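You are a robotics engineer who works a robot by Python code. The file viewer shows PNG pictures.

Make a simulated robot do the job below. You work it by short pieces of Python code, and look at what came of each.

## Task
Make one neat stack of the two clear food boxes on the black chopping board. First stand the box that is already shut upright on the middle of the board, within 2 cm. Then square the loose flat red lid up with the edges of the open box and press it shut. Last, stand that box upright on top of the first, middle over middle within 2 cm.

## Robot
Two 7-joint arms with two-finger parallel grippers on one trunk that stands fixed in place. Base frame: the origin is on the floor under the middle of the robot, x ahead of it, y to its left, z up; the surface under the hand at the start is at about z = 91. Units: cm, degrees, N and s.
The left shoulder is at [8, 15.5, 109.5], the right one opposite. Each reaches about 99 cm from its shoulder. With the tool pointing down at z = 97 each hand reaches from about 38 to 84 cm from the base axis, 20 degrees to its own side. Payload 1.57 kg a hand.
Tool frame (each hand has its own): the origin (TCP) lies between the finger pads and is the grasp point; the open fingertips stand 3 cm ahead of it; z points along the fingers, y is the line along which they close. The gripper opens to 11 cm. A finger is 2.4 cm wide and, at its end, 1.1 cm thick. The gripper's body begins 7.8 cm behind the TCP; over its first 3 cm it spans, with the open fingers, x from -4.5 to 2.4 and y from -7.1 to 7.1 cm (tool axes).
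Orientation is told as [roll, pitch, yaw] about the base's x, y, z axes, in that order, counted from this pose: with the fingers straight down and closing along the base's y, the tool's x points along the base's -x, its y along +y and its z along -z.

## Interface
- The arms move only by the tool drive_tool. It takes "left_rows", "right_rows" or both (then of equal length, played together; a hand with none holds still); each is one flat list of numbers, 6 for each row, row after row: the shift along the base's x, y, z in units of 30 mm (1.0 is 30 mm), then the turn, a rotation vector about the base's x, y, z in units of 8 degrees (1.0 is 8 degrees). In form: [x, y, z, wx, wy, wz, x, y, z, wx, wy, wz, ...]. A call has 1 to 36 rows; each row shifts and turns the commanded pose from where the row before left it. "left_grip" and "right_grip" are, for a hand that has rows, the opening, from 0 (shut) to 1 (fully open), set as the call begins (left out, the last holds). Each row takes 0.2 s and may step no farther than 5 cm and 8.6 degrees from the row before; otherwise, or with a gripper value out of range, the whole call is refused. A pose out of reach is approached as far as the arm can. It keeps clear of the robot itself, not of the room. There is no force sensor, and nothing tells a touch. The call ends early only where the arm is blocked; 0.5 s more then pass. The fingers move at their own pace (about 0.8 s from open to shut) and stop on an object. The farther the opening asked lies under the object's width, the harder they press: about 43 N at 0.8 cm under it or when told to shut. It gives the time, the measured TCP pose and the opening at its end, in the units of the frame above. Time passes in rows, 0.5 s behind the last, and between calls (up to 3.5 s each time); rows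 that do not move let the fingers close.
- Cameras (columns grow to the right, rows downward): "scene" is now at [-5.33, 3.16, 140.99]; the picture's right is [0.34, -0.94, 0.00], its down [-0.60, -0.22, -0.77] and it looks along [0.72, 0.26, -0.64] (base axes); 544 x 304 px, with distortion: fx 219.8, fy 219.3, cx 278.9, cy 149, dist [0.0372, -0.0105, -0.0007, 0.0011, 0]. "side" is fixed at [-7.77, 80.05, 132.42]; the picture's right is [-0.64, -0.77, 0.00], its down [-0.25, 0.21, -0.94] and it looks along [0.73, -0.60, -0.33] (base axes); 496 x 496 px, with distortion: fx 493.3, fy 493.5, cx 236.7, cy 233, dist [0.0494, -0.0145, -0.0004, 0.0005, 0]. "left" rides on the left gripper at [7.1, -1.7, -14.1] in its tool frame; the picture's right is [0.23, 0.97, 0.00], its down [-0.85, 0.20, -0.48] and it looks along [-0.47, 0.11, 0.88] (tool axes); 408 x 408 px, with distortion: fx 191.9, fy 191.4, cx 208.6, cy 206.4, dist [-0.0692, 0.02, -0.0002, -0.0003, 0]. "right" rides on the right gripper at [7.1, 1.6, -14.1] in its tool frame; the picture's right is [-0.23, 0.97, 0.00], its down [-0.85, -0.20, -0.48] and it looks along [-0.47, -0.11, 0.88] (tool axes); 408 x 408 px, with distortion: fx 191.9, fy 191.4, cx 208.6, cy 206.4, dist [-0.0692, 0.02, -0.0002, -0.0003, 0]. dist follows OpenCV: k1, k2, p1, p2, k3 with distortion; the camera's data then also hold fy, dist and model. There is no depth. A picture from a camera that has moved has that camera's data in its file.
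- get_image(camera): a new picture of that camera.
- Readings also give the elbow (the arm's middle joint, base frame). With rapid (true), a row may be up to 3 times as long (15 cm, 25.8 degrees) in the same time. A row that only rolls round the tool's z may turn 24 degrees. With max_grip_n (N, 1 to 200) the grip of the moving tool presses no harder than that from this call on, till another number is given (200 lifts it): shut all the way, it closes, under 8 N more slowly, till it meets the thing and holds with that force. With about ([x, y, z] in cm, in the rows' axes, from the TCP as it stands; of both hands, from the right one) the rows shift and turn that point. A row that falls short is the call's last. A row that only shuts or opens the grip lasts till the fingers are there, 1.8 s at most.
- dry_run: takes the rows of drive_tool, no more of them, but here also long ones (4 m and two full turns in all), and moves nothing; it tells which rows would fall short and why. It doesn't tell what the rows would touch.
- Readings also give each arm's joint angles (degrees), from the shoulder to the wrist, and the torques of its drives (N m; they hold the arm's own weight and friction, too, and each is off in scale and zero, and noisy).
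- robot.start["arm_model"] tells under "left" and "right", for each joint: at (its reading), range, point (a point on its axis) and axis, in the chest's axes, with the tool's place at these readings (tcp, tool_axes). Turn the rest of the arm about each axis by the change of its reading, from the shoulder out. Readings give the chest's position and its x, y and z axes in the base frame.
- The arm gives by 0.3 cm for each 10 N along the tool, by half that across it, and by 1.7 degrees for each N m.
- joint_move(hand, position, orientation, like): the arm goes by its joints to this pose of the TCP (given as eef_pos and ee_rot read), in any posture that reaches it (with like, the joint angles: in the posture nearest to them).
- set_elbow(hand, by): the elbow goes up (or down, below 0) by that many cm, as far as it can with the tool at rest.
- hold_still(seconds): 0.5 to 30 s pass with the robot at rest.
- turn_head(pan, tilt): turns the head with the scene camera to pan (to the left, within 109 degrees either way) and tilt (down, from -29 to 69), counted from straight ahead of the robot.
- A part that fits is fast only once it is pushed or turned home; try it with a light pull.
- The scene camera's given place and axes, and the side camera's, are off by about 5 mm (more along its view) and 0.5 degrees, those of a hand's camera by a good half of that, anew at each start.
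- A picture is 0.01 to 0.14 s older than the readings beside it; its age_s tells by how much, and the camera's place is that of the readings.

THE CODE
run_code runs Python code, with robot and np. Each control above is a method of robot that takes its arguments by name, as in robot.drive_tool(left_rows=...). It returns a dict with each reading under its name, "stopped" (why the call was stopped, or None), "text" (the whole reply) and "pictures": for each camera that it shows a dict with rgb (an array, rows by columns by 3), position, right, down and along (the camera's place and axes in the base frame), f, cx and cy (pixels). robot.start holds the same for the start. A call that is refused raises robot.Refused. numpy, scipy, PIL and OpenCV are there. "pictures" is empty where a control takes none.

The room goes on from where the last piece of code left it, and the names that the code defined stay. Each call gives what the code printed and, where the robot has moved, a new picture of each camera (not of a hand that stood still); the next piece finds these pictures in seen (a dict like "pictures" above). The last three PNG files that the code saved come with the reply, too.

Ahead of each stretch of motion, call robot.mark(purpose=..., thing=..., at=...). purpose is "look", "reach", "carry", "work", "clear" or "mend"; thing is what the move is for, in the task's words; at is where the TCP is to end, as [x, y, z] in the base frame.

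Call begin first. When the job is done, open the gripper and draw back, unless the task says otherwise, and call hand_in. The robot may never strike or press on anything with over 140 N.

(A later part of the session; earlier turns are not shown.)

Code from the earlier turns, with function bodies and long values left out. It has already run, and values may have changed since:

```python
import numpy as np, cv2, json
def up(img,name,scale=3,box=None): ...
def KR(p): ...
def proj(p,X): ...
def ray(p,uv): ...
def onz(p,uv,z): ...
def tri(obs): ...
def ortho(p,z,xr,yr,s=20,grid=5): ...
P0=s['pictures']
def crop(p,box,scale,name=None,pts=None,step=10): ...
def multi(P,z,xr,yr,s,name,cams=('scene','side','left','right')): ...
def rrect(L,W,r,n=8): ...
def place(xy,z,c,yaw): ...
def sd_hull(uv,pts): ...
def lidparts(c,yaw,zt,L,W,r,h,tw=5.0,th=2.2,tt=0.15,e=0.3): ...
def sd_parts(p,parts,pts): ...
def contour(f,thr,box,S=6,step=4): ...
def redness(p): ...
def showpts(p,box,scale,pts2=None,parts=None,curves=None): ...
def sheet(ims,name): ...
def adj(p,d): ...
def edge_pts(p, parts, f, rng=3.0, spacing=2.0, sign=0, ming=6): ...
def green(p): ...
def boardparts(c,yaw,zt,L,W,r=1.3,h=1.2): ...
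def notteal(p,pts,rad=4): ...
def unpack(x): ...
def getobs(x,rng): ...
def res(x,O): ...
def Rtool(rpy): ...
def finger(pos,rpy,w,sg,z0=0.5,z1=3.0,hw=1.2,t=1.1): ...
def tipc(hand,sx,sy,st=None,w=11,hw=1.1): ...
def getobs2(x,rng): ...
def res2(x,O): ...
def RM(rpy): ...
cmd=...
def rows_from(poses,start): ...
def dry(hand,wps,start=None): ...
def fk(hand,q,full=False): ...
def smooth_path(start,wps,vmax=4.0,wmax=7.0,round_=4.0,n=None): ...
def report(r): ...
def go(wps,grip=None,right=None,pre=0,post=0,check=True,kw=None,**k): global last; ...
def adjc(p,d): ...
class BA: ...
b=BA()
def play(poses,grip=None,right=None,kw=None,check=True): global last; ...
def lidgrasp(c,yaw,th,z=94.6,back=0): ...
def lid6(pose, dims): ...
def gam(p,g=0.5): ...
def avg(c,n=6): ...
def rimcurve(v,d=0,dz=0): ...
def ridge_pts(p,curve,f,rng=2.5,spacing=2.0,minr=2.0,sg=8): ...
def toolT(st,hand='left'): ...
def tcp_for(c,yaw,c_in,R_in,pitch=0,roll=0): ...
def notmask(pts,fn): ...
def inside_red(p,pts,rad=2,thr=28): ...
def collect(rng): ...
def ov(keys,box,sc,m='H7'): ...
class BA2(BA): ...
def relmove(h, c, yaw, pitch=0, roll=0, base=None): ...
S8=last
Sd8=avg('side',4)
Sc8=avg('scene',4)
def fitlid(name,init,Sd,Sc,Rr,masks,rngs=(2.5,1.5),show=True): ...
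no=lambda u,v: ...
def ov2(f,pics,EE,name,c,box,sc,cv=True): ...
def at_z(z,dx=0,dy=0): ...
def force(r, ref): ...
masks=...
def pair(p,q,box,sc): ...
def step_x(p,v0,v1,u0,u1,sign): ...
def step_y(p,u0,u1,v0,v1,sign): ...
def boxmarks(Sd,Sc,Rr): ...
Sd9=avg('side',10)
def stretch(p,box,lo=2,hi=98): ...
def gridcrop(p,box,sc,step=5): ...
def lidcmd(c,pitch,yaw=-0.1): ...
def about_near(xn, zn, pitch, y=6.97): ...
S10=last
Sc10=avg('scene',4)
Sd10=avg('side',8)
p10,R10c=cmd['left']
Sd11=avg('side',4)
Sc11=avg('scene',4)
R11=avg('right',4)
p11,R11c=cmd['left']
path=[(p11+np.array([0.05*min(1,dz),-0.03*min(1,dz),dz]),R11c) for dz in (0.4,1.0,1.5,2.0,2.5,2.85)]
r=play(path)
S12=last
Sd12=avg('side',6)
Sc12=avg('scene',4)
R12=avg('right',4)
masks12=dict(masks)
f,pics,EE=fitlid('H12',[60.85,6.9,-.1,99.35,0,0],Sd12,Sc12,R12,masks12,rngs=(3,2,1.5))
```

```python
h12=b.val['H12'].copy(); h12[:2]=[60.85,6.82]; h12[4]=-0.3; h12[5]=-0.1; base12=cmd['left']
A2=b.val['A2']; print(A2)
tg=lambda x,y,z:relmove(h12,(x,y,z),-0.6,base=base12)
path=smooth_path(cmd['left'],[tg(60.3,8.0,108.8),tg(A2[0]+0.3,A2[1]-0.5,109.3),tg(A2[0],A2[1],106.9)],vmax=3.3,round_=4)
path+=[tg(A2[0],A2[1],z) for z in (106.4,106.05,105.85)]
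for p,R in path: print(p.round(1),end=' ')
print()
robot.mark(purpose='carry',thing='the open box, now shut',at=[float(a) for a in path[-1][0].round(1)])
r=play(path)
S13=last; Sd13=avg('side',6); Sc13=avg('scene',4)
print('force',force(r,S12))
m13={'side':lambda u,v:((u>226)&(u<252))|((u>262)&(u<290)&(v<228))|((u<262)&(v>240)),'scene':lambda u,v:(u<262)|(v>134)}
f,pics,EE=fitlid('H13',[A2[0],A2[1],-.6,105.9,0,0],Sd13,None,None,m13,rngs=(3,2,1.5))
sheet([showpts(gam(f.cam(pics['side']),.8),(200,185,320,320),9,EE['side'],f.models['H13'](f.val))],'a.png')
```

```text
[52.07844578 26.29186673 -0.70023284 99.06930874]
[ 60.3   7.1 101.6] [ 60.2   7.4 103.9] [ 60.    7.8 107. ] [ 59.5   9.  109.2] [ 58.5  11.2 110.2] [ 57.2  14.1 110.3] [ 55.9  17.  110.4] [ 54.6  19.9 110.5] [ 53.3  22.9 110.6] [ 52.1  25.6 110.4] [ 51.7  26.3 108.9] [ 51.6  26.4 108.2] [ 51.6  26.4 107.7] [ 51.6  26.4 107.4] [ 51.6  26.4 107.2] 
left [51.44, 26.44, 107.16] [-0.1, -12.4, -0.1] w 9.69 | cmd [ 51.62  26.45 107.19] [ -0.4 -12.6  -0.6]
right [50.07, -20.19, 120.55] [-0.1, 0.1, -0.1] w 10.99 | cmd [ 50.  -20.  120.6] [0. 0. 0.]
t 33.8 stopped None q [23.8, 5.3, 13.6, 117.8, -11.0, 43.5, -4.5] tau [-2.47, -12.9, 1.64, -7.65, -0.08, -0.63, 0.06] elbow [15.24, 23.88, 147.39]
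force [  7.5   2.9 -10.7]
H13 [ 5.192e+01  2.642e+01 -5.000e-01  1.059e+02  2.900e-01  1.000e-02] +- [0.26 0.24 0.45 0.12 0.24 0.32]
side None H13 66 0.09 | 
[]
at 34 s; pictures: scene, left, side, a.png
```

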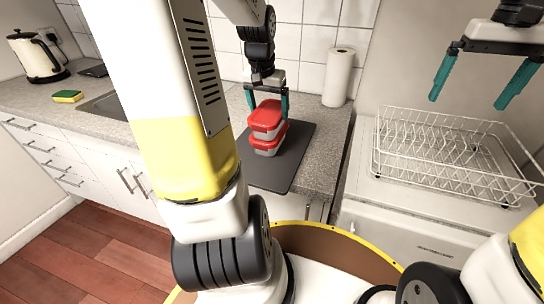

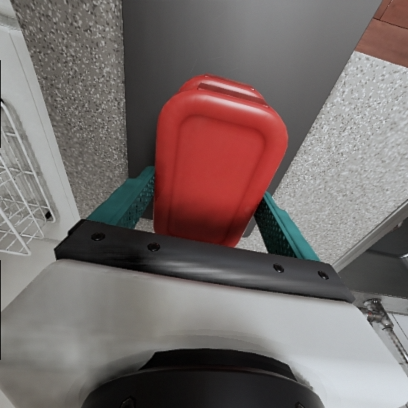

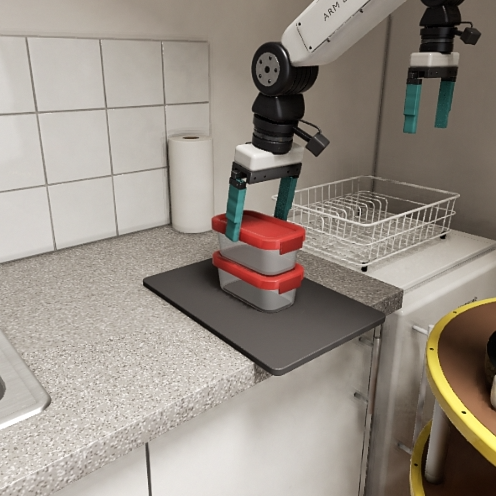

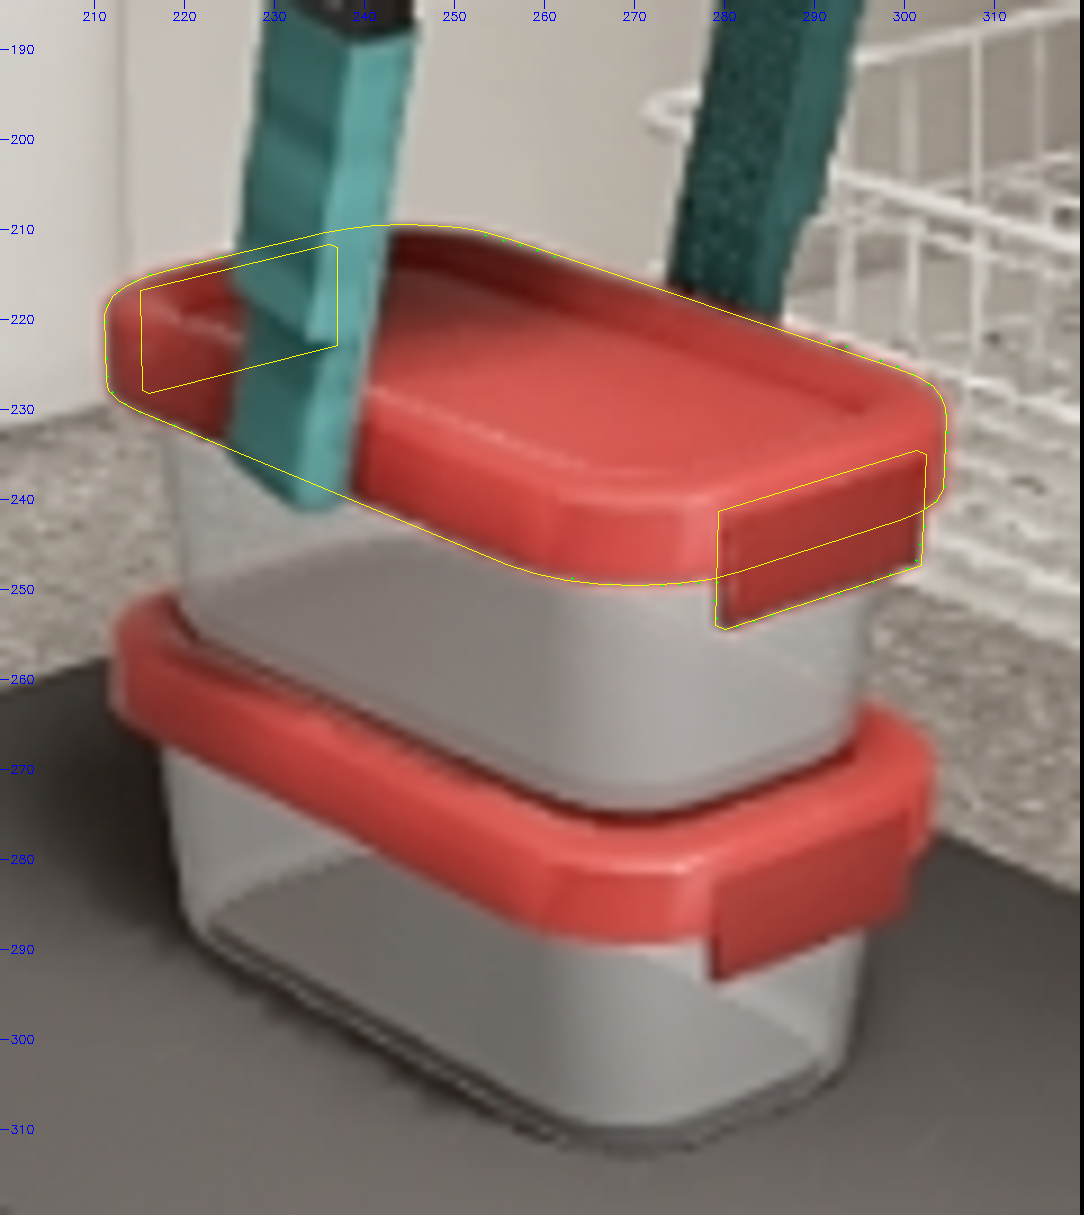

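```python
r=play([tg(A2[0]+0.05,A2[1]-0.03,z) for z in (105.65,105.45)],check=False)
print('force',force(r,S13))
S14=last; Sd14=avg('side',6)
f,pics,EE=fitlid('H14',[A2[0],A2[1],-.6,105.6,0,0],Sd14,None,None,m13,rngs=(3,2,1.5))
sheet([crop(gam(Sd13,.8),(205,200,310,320),7),crop(gam(Sd14,.8),(205,200,310,320),7)],'a.png')
```

```text
left [51.53, 26.5, 106.96] [0.0, -13.0, -0.4] w 9.69 | cmd [ 51.67  26.42 106.79] [ -0.4 -12.6  -0.6]
right [50.07, -20.2, 120.55] [-0.1, 0.1, -0.1] w 10.99 | cmd [ 50.  -20.  120.6] [0. 0. 0.]
t 34.6 stopped None q [23.9, 5.2, 13.5, 118.3, -11.1, 42.7, -4.8] tau [-1.96, -10.46, 1.22, -6.34, 0.22, -0.36, -0.04] elbow [14.9, 23.91, 147.57]
force [ 1.1  0.3 -5.5]
H14 [ 51.91  26.4   -0.79 105.76  -0.15   0.4 ] +- [0.27 0.24 0.46 0.13 0.24 0.32]
side None H14 65 0.11 | 
[]
at 35 s; pictures: scene, side, a.png
```

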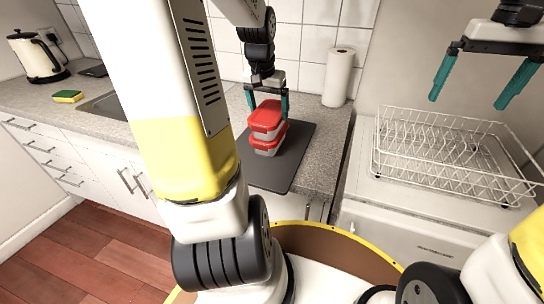

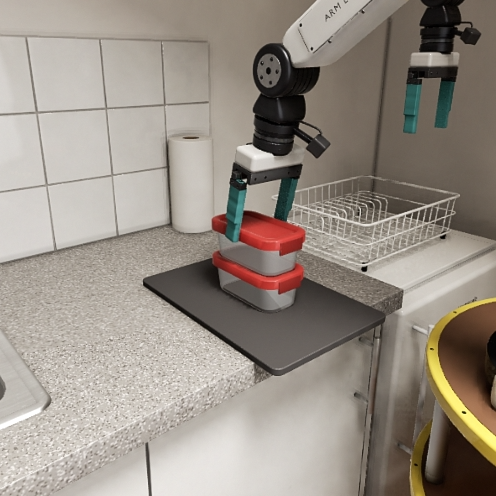

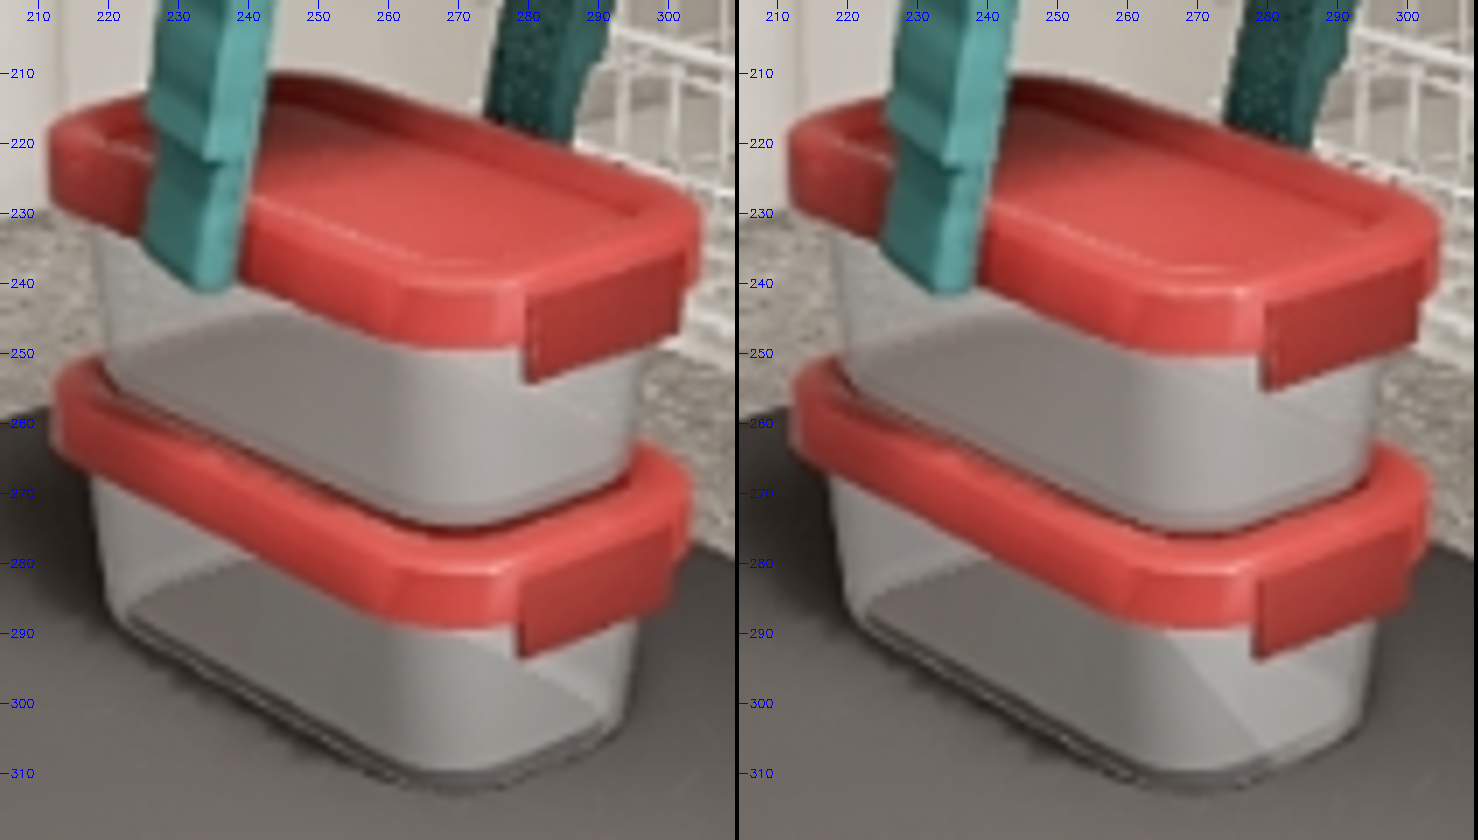

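```python
robot.mark(purpose='clear',thing='the stack of the two food boxes',at=[49.0,26.5,119.0])
r=go([],grip=1.0,post=1)
if r['left_width']>10.8:
    p,R=cmd['left']
    r=go([(p+[-0.9,0,5],R),(p+[-2.6,0,12.2],R)],vmax=3.2)
S15=last; Sd15=avg('side',6); Sc15=avg('scene',4); L15=avg('left',4)
f=BA(); f.val={k:v.copy() for k,v in b.val.items()}; f.models=b.models
f.add('T',[52.0,26.4,-.7,105.76,0,0],[3,3,3,3,3,3]); f.models['T']=lambda v:lid6(v['T'],v['lid'])
pl15=f.pic(L15,'left','p15'); f.pri['p15']=(np.zeros(6),np.array([.15]*3+[.2]*3))
ps,pc=(Sd15,'side',None),(Sc15,'scene',None)
for rng in (3,1.8):
    f.edges=[]
    q=f.cam(ps); e=edge_pts(q,f.models['T'](f.val),green(q),rng,2,1,8); f.edges.append((ps,'T',e,0.6))
    e=edge_pts(q,f.models['A2'](f.val),redness(q),rng,2,-1,8); e=e[(e[:,1]>266)|(e[:,0]<216)]; f.edges.append((ps,'A2',e,0.8))
    e=edge_pts(q,f.models['B'](f.val),green(q),rng,6,1,12); e=e[(e[:,0]<205)|(e[:,0]>310)|(e[:,1]>320)]; f.edges.append((ps,'B',e,0.6))
    q=f.cam(pl15); e=notteal(q,edge_pts(q,f.models['T'](f.val),redness(q),rng*1.5,3,-1,8),3); e=e[e[:,1]>115]; f.edges.append((pl15,'T',e,0.8))
    e=notteal(q,edge_pts(q,f.models['B'](f.val),green(q),rng*1.5,6,1,12),3); e=e[(e[:,1]<215)]; e=e[~inside_red(q,e,4)]; f.edges.append((pl15,'B',e,0.8))
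    f.pri['A2']=(np.array([52.1,26.3,-.7,99.07]),np.array([3,3,3,.05]))
    f.solve(['T','A2','p15','board'])
f.show(); f.errs()
sheet([showpts(f.cam(ps),(130,190,400,385),4,None,f.models['T'](f.val)+f.models['A2'](f.val)+f.models['B'](f.val))],'a.png')
sheet([crop(gam(Sd15,.8),(205,200,310,320),8),crop(Sc15,(235,85,300,165),9)],'b.png')
```

```text
left [51.38, 26.37, 106.73] [-0.1, -12.7, -0.4] w 11.0 | cmd [ 51.67  26.42 106.79] [ -0.4 -12.6  -0.6]
right [50.1, -20.18, 120.55] [-0.1, 0.1, -0.1] w 10.99 | cmd [ 50.  -20.  120.6] [0. 0. 0.]
t 35.3 stopped None q [23.8, 5.4, 13.5, 118.5, -11.4, 42.3, -4.4] tau [-1.98, -12.68, 1.96, -7.06, 0.1, -0.42, -0.01] elbow [15.17, 23.89, 147.46]
left [48.98, 26.43, 119.06] [0.0, -13.0, -0.5] w 11.0 | cmd [ 49.07  26.42 118.99] [ -0.4 -12.6  -0.6]
right [50.08, -20.19, 120.55] [-0.1, 0.1, -0.1] w 10.99 | cmd [ 50.  -20.  120.6] [0. 0. 0.]
t 37.1 stopped None q [23.0, -4.2, 13.3, 108.3, -6.3, 61.6, -8.9] tau [-2.14, -9.69, 1.01, -8.73, -0.04, -0.49, 0.04] elbow [8.92, 21.51, 148.52]
T [ 52.12  25.94  -0.3  105.5   -0.31   3.27] +- [0.06 0.05 0.23 0.03 0.13 0.19]
A2 [51.92 26.32 -0.93 99.07] +- [0.08 0.08 0.43 0.05]
p15 [-0.09 -0.09  0.15 -0.07 -0.05 -0.11] +- [0.12 0.09 0.07 0.15 0.15 0.15]
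board [52.38 26.21 -0.93 38.71 25.49  1.18] +- [0.07 0.05 0.11 0.13 0.08 0.07]
side None T 114 0.11 | side None A2 68 0.08 | side None B 73 0.1 | left p15 T 76 0.1 | left p15 B 56 0.18 | 
[]
at 37 s; pictures: scene, left, side, a.png, b.png
```

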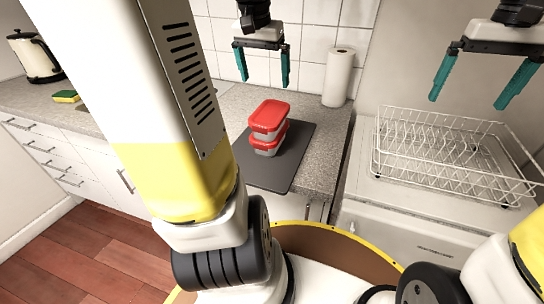

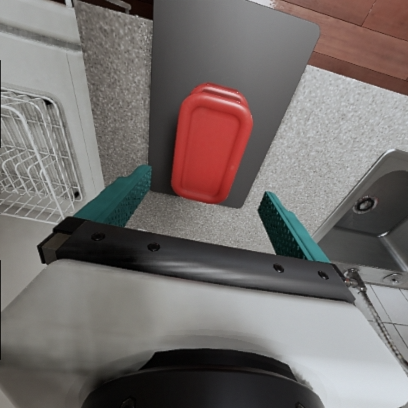

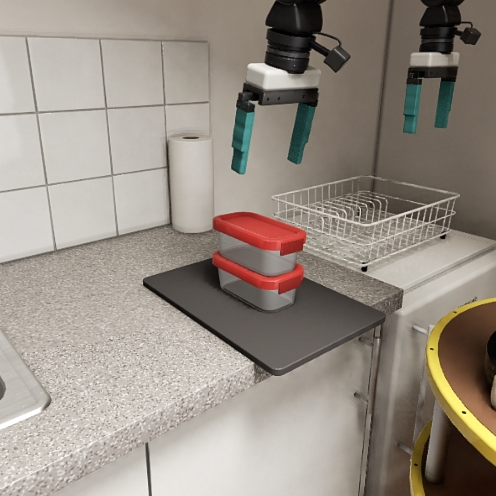

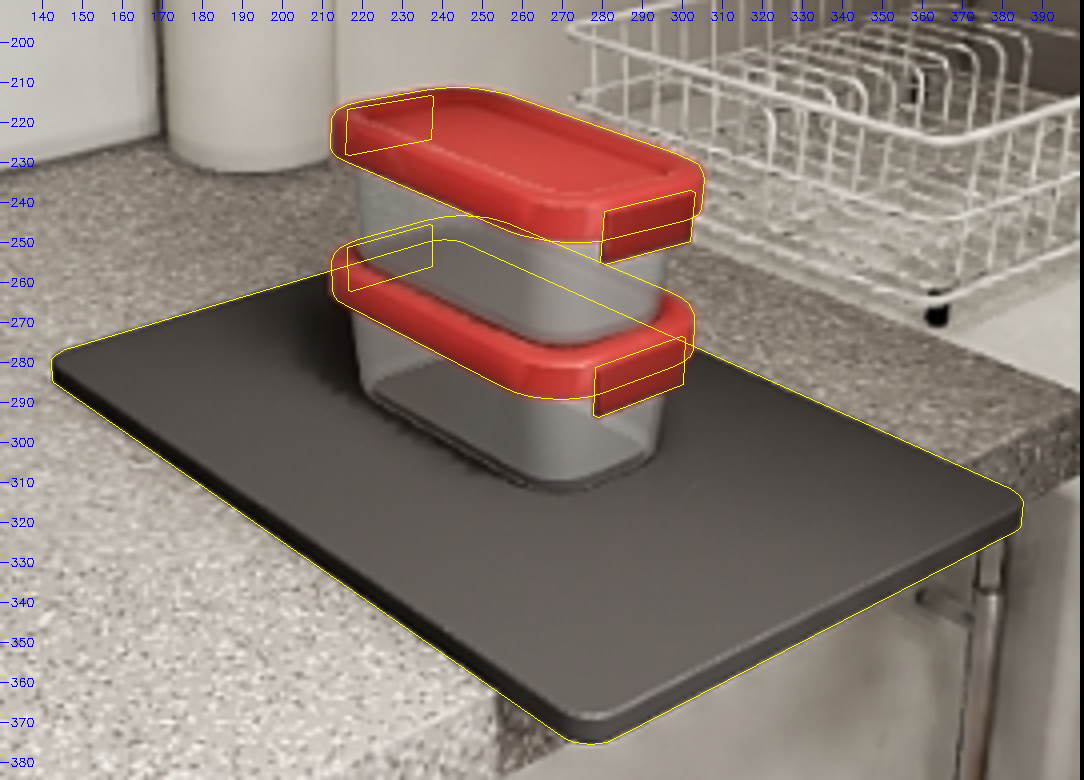

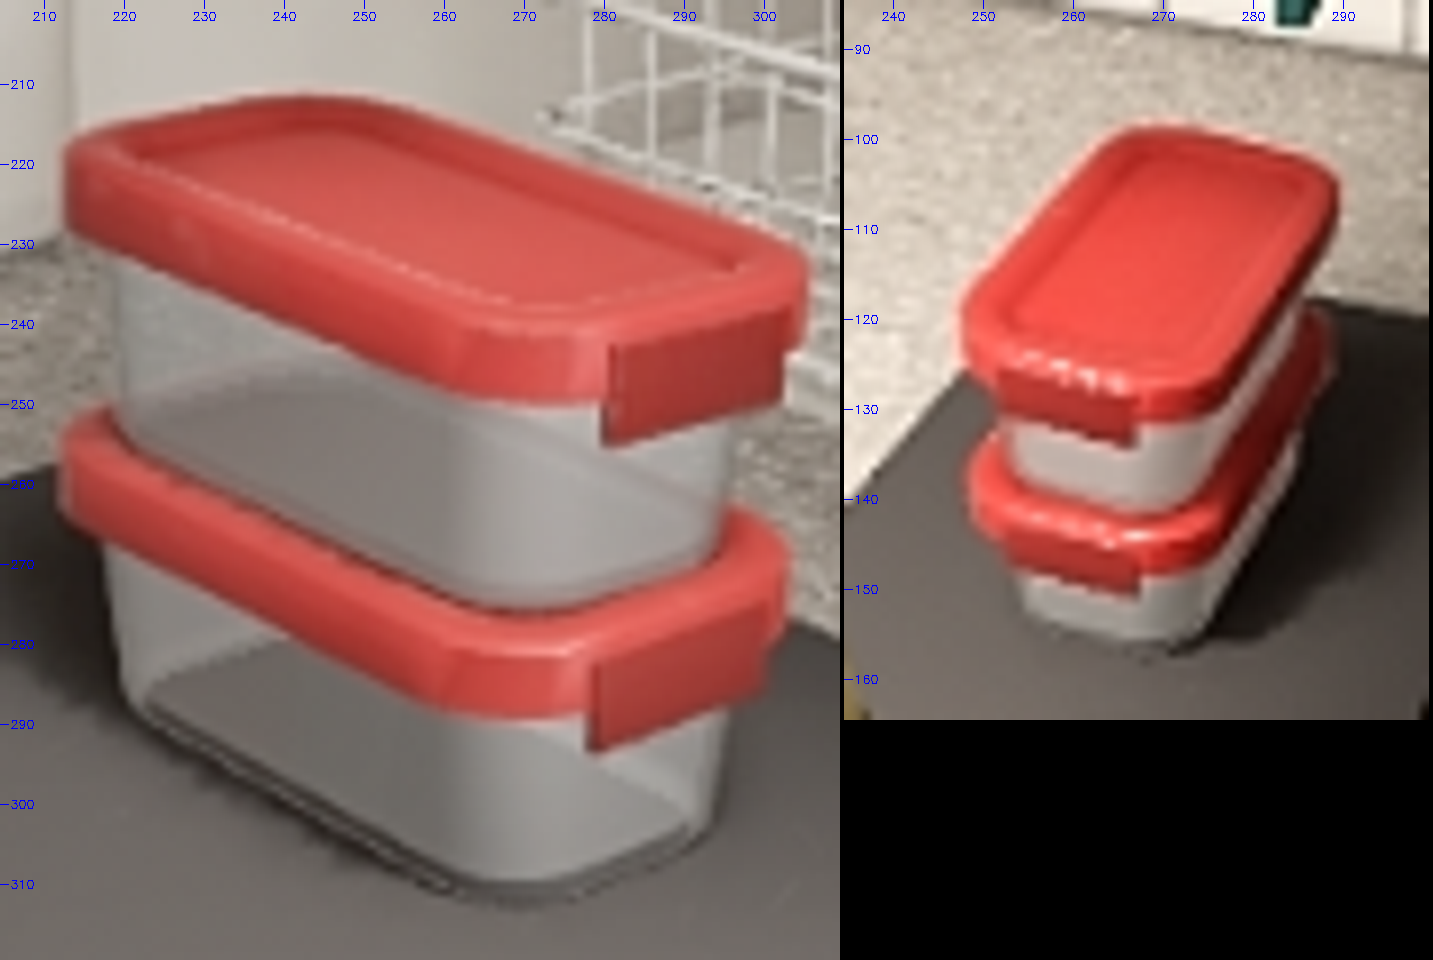

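```python
r=robot.hold_still(seconds=2)
Sd16=avg('side',6); L16=avg('left',4); Sc16=avg('scene',3)
e=edge_pts(f.cam((Sd16,'side',None)),f.models['T'](f.val),green(Sd16),2,2,1,8)
f.edges[0]=((Sd16,'side',None),'T',e,0.6)
q=f.cam((L16,'left','p15')); e=notteal(q,edge_pts(q,f.models['T'](f.val),redness(q),2.5,3,-1,8),3); f.edges[3]=((L16,'left','p15'),'T',e[e[:,1]>115],0.8)
f.solve(['T']); f.show()
print('mean change on the stack', np.abs(Sd16['rgb'][205:315,208:308].astype(float)-Sd15['rgb'][205:315,208:308]).mean().round(2))
sheet([cv2.resize(P0['side']['rgb'],None,fx=1.5,fy=1.5),cv2.resize(Sd16['rgb'],None,fx=1.5,fy=1.5)],'a.png')
sheet([crop(L16,(140,0,330,220),4)],'b.png')
```

```text
T [ 52.12  25.94  -0.31 105.5   -0.3    3.27] +- [0.03 0.02 0.2  0.01 0.12 0.18]
mean change on the stack 0.41
at 39 s; pictures: scene, side, a.png, b.png
```

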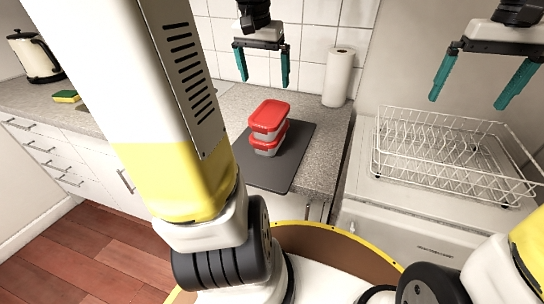

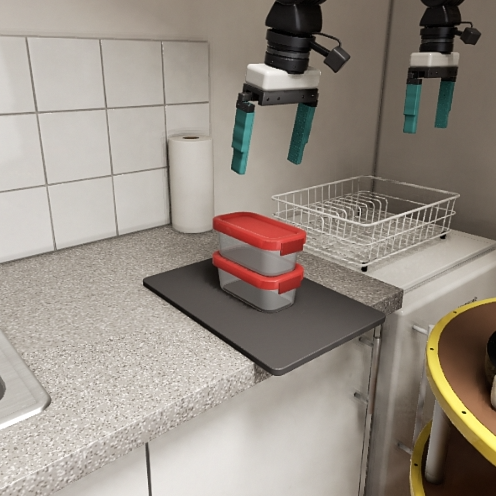

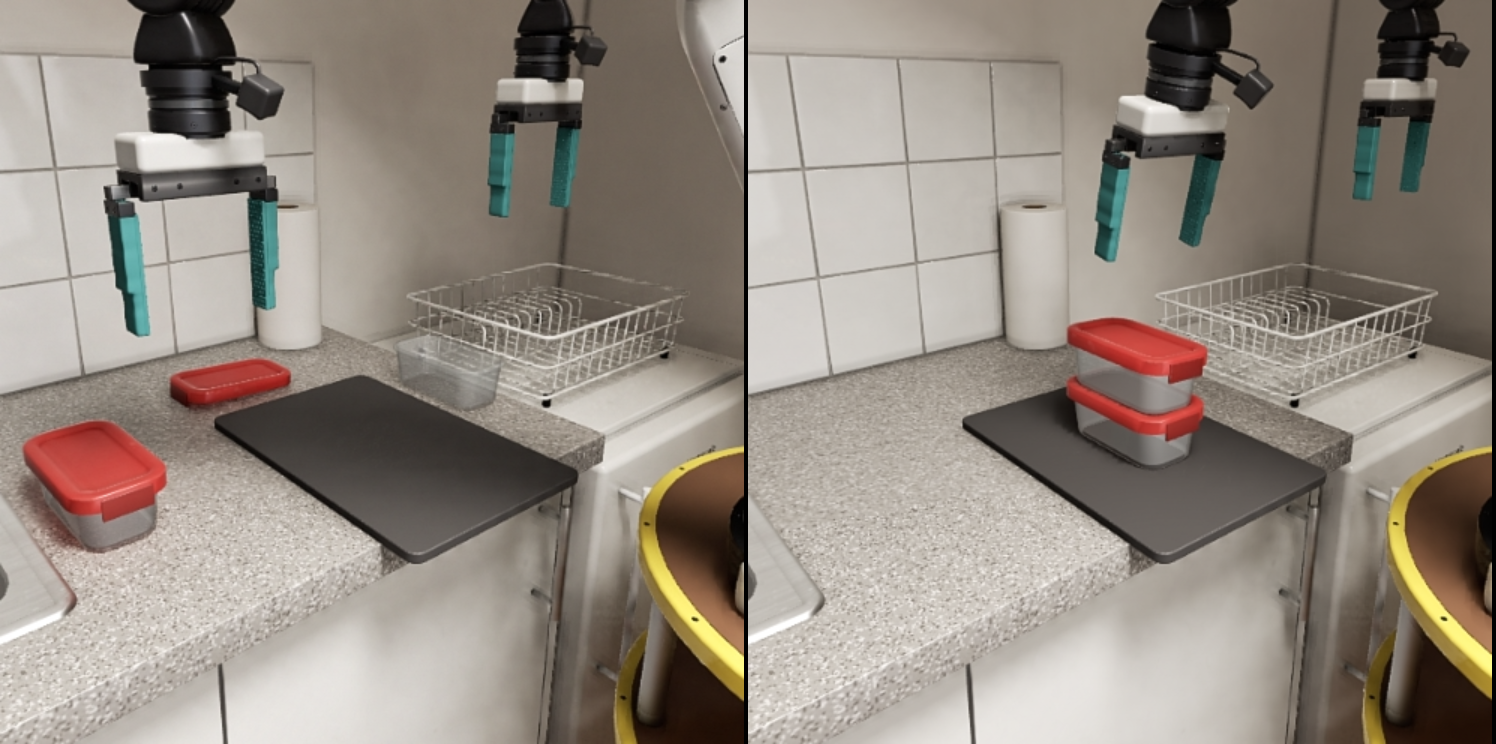

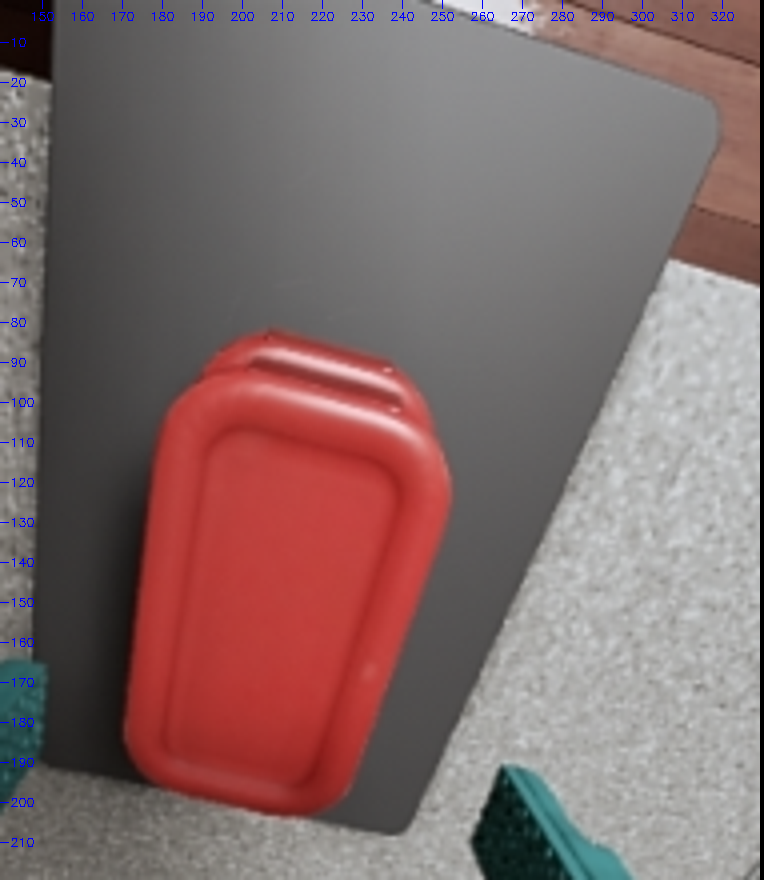

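Request:
hand_in()

```text
Handed in.
```

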